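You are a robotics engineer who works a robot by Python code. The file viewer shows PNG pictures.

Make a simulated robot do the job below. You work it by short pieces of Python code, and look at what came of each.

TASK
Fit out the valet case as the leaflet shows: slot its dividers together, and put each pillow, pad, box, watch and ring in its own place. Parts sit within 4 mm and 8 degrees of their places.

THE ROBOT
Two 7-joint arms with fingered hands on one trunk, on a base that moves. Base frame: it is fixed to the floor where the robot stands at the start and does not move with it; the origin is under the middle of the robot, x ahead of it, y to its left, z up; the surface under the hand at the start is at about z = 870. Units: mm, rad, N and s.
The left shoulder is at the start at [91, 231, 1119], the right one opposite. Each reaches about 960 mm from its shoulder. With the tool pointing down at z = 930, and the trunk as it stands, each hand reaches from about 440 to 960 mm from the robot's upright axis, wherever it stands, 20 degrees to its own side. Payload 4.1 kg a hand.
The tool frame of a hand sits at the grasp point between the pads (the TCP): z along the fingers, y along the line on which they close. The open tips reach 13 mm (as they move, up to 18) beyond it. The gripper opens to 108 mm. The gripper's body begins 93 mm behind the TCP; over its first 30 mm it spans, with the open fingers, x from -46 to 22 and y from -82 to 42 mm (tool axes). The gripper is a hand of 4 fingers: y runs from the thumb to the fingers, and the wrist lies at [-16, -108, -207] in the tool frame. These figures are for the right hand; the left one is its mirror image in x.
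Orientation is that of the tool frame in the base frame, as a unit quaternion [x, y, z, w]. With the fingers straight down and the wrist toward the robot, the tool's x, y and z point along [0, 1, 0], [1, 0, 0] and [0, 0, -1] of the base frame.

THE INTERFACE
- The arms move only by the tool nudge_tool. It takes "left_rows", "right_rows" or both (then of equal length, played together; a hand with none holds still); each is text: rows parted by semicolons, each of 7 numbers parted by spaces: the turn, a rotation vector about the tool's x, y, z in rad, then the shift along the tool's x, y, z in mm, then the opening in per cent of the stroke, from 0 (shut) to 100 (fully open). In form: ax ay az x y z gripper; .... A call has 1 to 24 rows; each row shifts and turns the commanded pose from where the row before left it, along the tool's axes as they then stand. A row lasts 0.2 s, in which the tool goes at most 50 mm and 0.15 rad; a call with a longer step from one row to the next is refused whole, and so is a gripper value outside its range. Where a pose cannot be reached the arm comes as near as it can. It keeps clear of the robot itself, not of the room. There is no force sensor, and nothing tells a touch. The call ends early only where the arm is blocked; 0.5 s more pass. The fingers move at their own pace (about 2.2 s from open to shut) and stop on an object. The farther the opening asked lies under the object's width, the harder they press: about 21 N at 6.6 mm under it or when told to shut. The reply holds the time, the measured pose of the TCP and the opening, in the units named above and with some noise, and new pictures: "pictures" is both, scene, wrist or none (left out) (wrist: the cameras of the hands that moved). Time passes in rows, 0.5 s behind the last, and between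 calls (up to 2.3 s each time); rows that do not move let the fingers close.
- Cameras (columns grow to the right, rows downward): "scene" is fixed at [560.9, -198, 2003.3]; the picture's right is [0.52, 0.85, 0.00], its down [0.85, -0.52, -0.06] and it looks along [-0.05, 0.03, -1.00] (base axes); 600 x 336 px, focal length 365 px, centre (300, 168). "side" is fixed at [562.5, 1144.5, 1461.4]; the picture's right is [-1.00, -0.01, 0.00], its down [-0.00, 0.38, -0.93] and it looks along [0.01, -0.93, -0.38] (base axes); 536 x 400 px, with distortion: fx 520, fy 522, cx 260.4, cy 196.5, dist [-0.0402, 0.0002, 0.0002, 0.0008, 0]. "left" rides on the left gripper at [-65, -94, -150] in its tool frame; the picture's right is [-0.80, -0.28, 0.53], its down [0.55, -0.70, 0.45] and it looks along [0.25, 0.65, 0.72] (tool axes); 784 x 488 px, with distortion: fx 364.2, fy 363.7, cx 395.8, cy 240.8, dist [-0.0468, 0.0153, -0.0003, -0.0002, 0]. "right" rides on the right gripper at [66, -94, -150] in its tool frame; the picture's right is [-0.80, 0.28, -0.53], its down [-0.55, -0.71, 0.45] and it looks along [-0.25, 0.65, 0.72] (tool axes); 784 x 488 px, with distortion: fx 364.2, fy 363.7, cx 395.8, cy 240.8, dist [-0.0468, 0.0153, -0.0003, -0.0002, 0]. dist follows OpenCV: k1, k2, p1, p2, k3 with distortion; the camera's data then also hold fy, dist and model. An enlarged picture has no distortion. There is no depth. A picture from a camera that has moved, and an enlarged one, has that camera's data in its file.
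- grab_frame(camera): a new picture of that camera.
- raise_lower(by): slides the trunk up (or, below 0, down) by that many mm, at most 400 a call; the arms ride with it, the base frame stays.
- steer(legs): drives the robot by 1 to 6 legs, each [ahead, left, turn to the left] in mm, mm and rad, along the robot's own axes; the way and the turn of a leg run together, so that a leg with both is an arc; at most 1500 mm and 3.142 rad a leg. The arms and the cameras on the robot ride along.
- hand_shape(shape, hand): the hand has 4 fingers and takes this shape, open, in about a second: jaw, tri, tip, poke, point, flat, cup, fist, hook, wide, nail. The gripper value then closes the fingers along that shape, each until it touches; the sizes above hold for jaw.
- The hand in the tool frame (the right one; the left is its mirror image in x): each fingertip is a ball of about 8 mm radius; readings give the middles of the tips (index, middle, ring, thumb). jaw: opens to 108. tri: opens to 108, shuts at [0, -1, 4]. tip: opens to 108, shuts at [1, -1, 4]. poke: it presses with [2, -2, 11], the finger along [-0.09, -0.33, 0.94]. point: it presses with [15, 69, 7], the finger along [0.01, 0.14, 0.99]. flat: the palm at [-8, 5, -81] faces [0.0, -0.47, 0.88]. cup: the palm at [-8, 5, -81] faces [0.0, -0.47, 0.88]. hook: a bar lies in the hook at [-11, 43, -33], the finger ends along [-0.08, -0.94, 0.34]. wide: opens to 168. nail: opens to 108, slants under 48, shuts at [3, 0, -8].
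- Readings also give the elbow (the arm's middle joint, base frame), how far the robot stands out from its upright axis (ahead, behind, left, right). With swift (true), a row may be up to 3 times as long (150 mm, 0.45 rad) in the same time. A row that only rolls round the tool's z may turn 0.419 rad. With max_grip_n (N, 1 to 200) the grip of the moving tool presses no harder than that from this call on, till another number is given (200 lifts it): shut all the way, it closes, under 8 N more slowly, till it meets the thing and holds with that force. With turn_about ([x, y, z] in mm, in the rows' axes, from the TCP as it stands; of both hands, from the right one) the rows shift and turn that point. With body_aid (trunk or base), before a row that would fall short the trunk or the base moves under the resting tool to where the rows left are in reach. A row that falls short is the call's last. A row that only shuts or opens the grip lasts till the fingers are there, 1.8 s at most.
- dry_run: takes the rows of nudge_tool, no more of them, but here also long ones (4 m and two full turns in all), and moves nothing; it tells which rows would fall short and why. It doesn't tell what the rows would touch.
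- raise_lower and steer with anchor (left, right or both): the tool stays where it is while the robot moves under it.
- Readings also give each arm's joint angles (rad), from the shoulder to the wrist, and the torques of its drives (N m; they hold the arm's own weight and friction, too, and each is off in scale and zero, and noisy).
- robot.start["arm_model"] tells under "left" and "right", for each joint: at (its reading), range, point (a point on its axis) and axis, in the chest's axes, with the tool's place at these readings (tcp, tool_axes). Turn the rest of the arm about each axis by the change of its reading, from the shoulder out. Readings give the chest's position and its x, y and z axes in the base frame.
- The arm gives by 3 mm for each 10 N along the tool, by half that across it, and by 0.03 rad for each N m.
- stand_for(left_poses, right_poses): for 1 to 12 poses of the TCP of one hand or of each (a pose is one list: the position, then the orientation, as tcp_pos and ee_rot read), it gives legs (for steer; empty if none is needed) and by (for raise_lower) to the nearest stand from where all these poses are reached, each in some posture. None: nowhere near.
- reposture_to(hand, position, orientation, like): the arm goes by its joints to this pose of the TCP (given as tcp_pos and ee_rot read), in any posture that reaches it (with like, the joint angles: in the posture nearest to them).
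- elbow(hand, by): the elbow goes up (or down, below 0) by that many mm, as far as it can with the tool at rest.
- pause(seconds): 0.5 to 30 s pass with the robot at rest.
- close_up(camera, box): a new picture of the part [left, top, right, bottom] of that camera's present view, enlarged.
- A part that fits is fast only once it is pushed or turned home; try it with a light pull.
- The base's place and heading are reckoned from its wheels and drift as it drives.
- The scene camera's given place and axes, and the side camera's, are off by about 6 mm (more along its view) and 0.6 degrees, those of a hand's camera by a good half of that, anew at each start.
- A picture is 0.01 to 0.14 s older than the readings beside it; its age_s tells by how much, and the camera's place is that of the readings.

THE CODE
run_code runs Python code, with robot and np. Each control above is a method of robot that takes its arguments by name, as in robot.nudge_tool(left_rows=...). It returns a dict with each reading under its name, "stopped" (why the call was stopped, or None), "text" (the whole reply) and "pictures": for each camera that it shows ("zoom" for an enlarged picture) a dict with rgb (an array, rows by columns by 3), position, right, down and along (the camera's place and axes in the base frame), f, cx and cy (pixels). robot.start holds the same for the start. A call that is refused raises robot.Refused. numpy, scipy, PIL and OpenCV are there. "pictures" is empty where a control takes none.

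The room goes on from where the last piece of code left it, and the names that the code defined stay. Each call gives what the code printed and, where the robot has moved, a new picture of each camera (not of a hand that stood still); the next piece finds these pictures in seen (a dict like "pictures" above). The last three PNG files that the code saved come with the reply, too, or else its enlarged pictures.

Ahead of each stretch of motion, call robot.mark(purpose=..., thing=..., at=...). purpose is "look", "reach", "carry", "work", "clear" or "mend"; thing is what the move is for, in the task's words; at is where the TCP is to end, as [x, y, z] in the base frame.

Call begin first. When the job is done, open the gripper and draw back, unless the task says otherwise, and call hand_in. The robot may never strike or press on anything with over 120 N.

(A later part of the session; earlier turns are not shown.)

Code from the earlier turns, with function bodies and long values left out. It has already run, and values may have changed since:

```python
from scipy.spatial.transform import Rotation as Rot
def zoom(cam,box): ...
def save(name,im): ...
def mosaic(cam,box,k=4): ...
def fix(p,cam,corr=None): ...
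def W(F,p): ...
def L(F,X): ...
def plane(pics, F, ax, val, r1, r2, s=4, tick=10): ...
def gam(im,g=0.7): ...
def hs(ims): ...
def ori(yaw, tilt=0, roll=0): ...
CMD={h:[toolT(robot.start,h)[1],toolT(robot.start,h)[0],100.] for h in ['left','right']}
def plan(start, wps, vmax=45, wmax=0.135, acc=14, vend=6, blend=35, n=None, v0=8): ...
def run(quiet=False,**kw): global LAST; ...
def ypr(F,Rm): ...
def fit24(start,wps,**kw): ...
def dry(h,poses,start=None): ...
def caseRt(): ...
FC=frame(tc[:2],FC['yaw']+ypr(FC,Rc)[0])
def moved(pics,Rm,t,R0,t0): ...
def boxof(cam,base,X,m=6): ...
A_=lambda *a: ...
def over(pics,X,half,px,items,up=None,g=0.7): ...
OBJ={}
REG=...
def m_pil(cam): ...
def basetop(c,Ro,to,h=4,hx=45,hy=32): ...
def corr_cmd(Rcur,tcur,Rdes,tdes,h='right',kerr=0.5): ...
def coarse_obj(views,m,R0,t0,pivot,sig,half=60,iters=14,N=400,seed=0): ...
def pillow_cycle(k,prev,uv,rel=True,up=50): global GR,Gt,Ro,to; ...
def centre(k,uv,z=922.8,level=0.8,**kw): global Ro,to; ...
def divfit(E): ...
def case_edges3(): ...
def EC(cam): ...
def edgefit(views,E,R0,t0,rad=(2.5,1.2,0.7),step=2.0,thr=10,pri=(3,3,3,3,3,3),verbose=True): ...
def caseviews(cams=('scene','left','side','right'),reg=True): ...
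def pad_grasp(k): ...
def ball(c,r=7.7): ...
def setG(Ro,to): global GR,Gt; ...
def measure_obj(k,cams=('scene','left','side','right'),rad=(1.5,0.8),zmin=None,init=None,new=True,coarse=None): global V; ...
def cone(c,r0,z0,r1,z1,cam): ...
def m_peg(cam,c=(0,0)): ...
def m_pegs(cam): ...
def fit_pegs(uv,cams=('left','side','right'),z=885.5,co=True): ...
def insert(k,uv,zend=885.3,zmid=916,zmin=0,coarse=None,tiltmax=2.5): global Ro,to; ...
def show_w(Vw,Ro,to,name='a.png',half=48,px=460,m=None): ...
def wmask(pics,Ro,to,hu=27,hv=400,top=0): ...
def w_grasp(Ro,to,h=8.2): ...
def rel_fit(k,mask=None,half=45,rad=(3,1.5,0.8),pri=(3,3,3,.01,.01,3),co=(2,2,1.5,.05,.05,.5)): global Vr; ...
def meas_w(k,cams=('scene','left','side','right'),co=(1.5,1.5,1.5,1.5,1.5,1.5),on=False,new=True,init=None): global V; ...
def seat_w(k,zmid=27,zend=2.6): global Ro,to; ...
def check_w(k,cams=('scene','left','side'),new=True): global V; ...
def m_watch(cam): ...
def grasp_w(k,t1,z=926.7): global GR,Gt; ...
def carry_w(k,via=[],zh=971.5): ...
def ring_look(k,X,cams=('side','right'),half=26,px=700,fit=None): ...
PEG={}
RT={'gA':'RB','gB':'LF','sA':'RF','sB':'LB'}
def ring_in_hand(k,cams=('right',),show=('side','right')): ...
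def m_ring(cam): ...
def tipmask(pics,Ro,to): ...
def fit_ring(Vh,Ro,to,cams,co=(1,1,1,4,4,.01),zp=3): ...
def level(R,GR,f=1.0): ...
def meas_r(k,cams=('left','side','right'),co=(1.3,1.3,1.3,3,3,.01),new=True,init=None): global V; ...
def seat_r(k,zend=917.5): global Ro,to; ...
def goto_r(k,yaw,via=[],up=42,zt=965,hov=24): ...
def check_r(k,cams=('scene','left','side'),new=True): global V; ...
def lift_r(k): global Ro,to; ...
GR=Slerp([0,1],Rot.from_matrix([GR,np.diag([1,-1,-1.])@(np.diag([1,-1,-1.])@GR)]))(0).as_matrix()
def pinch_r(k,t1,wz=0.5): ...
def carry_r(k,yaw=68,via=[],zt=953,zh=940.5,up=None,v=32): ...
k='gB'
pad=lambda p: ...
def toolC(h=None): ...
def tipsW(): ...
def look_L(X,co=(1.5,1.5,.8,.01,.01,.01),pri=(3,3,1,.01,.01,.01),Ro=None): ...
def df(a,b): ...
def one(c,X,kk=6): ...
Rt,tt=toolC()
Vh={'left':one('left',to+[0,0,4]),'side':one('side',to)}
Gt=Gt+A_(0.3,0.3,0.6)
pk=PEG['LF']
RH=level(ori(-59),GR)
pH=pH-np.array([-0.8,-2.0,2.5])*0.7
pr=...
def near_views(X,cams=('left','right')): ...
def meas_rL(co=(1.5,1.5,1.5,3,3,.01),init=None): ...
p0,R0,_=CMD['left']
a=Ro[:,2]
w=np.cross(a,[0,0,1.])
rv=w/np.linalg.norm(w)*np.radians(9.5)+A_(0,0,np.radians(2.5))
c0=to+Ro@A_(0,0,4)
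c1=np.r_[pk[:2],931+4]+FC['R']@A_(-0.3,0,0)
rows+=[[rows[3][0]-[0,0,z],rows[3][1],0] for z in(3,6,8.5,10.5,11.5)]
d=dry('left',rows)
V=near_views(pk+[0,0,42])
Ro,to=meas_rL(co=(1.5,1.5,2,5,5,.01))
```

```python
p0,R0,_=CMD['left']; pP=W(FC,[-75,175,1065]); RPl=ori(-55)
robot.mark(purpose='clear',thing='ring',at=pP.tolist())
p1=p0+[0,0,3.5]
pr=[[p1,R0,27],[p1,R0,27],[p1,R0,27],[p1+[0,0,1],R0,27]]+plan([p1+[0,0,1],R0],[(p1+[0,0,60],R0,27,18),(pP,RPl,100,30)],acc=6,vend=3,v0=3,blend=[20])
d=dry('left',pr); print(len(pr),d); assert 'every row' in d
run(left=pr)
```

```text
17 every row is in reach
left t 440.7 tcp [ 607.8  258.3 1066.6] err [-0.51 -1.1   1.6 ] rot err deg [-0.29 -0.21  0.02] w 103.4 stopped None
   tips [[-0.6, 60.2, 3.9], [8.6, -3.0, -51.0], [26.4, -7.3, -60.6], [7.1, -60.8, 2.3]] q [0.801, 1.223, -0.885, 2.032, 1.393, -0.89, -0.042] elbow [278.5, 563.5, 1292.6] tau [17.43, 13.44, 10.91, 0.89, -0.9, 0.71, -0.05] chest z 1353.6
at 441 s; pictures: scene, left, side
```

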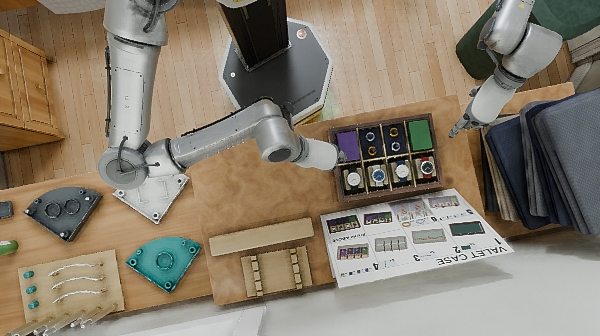

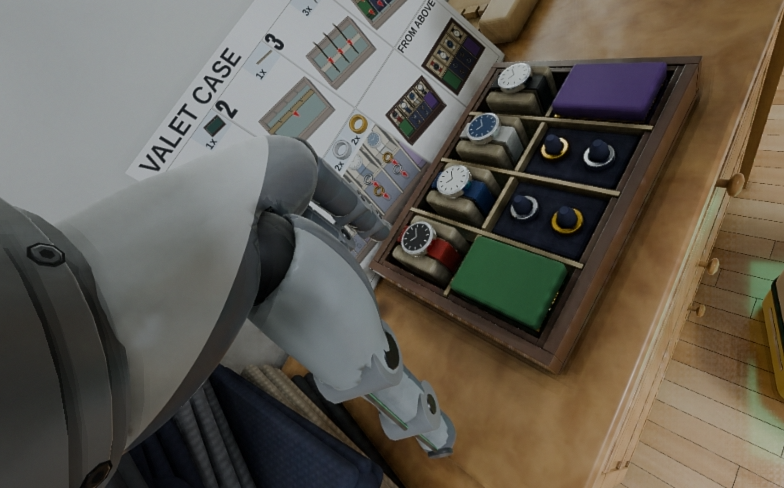

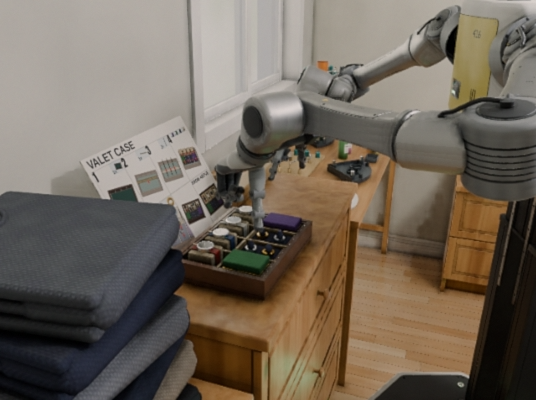

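```python
V={}
Xb=W(FC,[[a,b,z] for a in(-112,112) for b in(-157,157) for z in(885,950)])
for c in('scene','left','right','side'):
    b=robot.grab_frame(camera=c)['pictures'][c]; pics=fix(mosaic(c,boxof(c,b,Xb),{'scene':6,'left':4,'side':6,'right':4}[c]),c)
    if c in REG: pics=moved(pics,*REG[c],*caseRt())
    Rm,t=edgefit([(pics,None)],EC,*caseRt(),rad=(3,1.5,1.0,0.6),pri=(1,1,.5,.1,.1,.3),thr=14)
    if c not in REG: pics=moved(pics,Rm,t,*caseRt())
    V[c]=pics
cams=('scene','left','right')
for b_,uv in(('green',(-48.2,106.3)),('purple',(-48.2,-106.3))):
    m,Ro,to=OBJ[b_]; Ro,to=edgefit([(V[c],lambda P:P[:,2]>36) for c in cams],m,Ro,to,rad=(2.5,1.2,0.8),pri=(3,3,2,.01,.01,4),verbose=False); print(b_,L(FC,to),ypr(FC,Ro)[0])
for b_ in('pil1','pil2','pil3','pil4'):
    m,Ro,to=OBJ[b_]; Ro,to=edgefit([(V[c],lambda P:(P[:,2]>34)&(np.abs(P[:,1])>19)) for c in cams],m,Ro,to,rad=(1.5,0.8),pri=(3,3,2,.01,.01,4),verbose=False); print(b_,L(FC,to),ypr(FC,Ro)[0])
for b_ in('pad1','pad2'):
    _,Ro,to=OBJ[b_]; Ro,to=edgefit([(V[c],lambda P:P[:,2]>38) for c in cams],m_pegs,Ro,to,rad=(1.5,0.7),step=1.5,thr=5,pri=(3,3,2,.01,.01,4),verbose=False); print(b_,L(FC,to),ypr(FC,Ro)[0])
for w in('wR','wB','wW','wK'):
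    DARK=w in('wR','wW'); m,Ro,to=OBJ[w]; Ro,to=edgefit([(V[c],lambda P:P[:,2]>2) for c in cams],m_watch,Ro,to,rad=(1.2,0.8),step=1.5,pri=(3,3,3,2,2,3),verbose=False); print(w,L(FC,to),ypr(FC,Ro))
for r_ in RT: check_r(r_,cams,new=False)
save('a.png',gam(plane(V['scene'],FC,'z',925,(-125,125),(-170,170),4,tick=0),0.7))
save('b.png',gam(over(V['left'],W(FC,[0,0,920]),185,1300,[],up=[0,0,1],g=1),0.6)[250:1100])
z=zoom('left',[370,0,510,150]); save('c.png',gam(np.ascontiguousarray(np.rot90(z['rgb'],-1)),0.6))
```

```text
edgefit [(1354, 0.09)] moved [-0.05 -0.24  0.99 -0.36 -0.02 -0.01]
edgefit [(1073, 0.06)] moved [ 0.92  0.41  0.66  0.   -0.15  0.18]
edgefit [(925, 0.07)] moved [-0.8  -0.03  0.9  -0.1   0.29 -0.02]
edgefit [(868, 0.12)] moved [-0.29  2.5   1.21 -0.03 -0.21  0.17]
green [-48.32 107.07 885.63] 0.6203390718911218
purple [ -47.43 -106.84  885.55] -0.035811745596154396
pil1 [ 48.3  106.7  885.55] 0.13325591203508094
pil2 [ 48.12  34.51 885.53] -0.4377869156103386
pil3 [ 49.32 -35.74 887.48] 0.05517553816844524
pil4 [  48.43 -107.18  885.88] -0.5237482334498919
pad1 [-48.59  34.36 884.86] 0.07445631834001466
pad2 [-46.83 -36.99 884.69] -0.11752918999711179
wR [ 48.48 106.76 932.72] [ 0.15 -0.33  0.77]
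wB [ 47.48  34.38 932.75] [-0.92 -0.54  1.21]
wW [ 50.2  -35.89 932.75] [ 0.9  -0.07  0.44]
wK [  48.91 -108.42  932.9 ] [-0.12 -0.39  1.27]
edgefit [(53, 0.24), (50, 0.25), (58, 0.12)] moved [ 0.07 -0.22 -0.92 -0.35 -0.37  0.  ]
PLACED gA from peg [ 0.15 -0.17 27.78] axis [-0.27  0.1 ]
edgefit [(46, 0.14), (57, 0.12), (56, 0.14)] moved [ 0.75  1.11 -0.93  0.49 -0.46  0.  ]
PLACED gB from peg [ 0.28  1.31 27.77] axis [-0.13 -0.36]
edgefit [(45, 0.13), (59, 0.08), (60, 0.1)] moved [ 1.37  0.24 -0.73  0.35 -0.12  0.  ]
PLACED sA from peg [ 1.17  0.74 27.97] axis [ 0.01 -0.21]
edgefit [(44, 0.16), (60, 0.06), (56, 0.09)] moved [-0.98 -0.38 -0.9   0.08 -0.2   0.  ]
PLACED sB from peg [-0.76 -0.72 27.8 ] axis [-0.09 -0.09]
at 464 s; pictures: a.png, b.png, c.png
```

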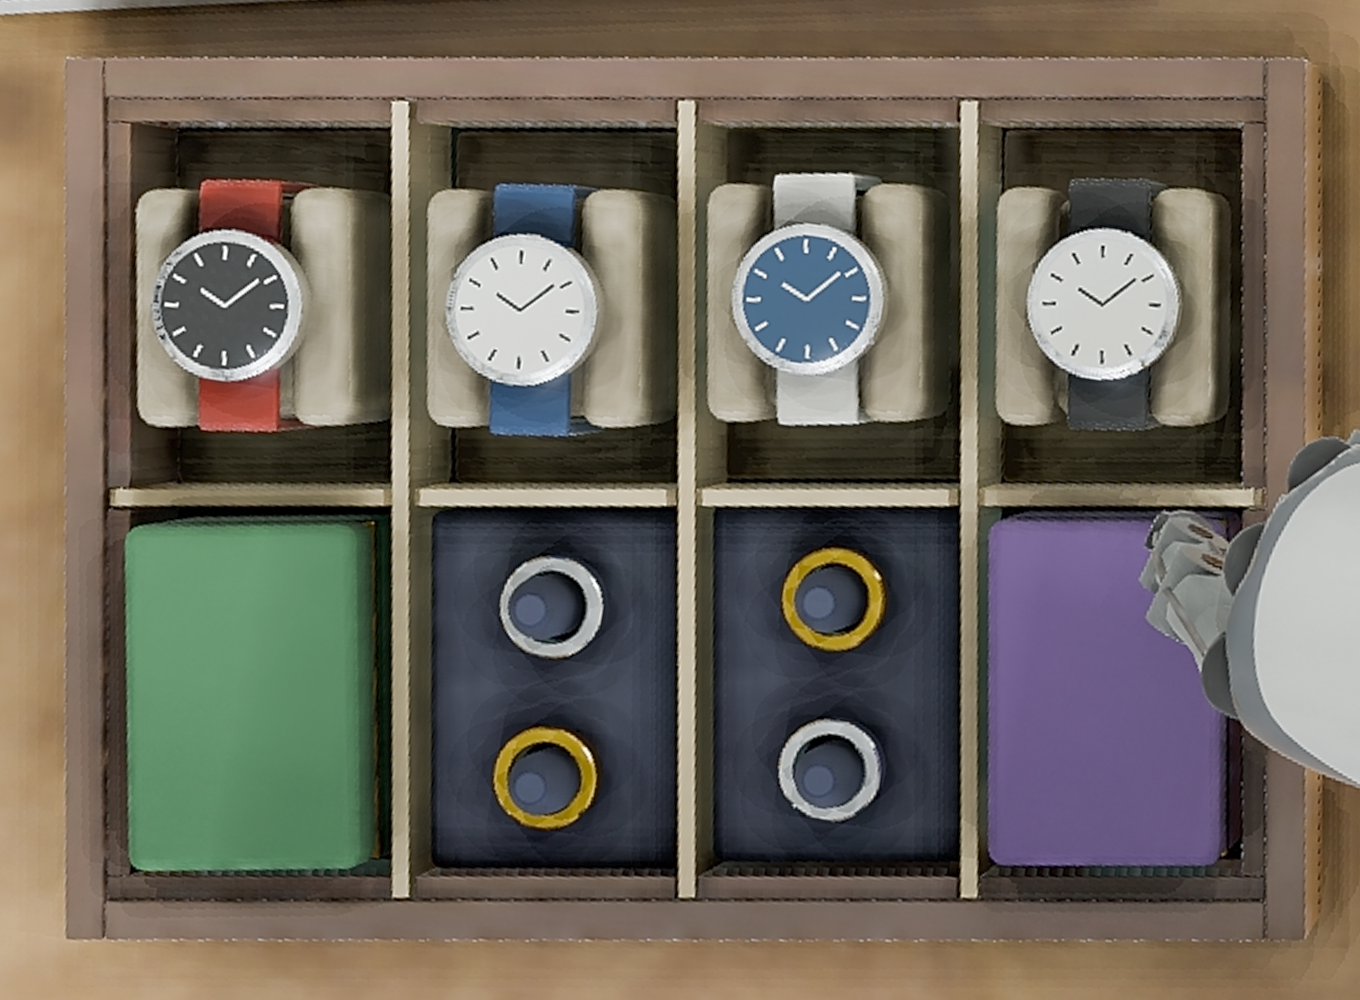

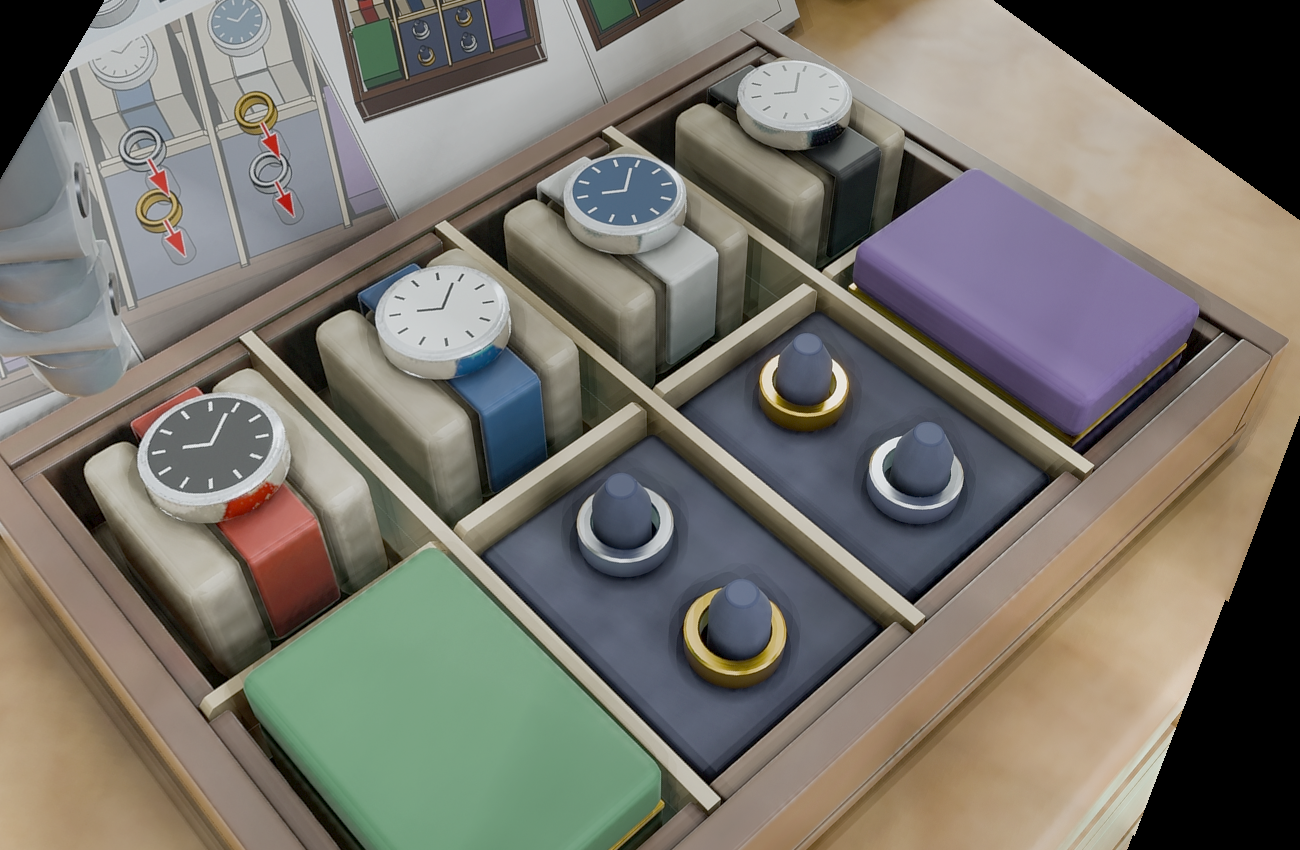

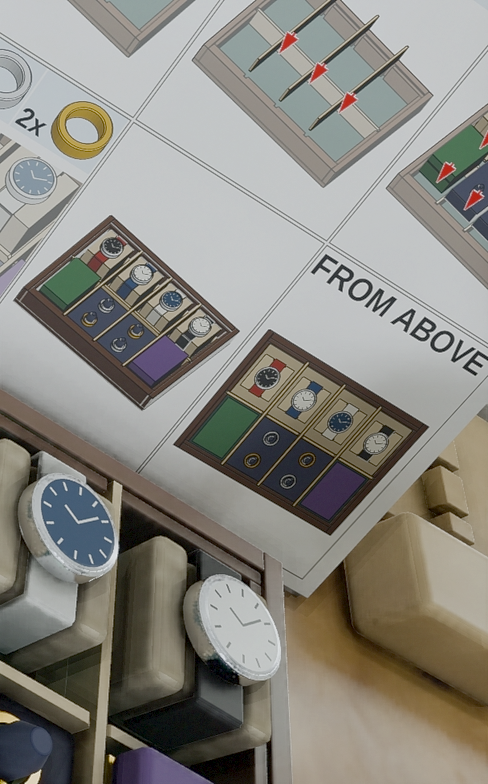

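Request:
hand_in()

```text
Handed in.
```

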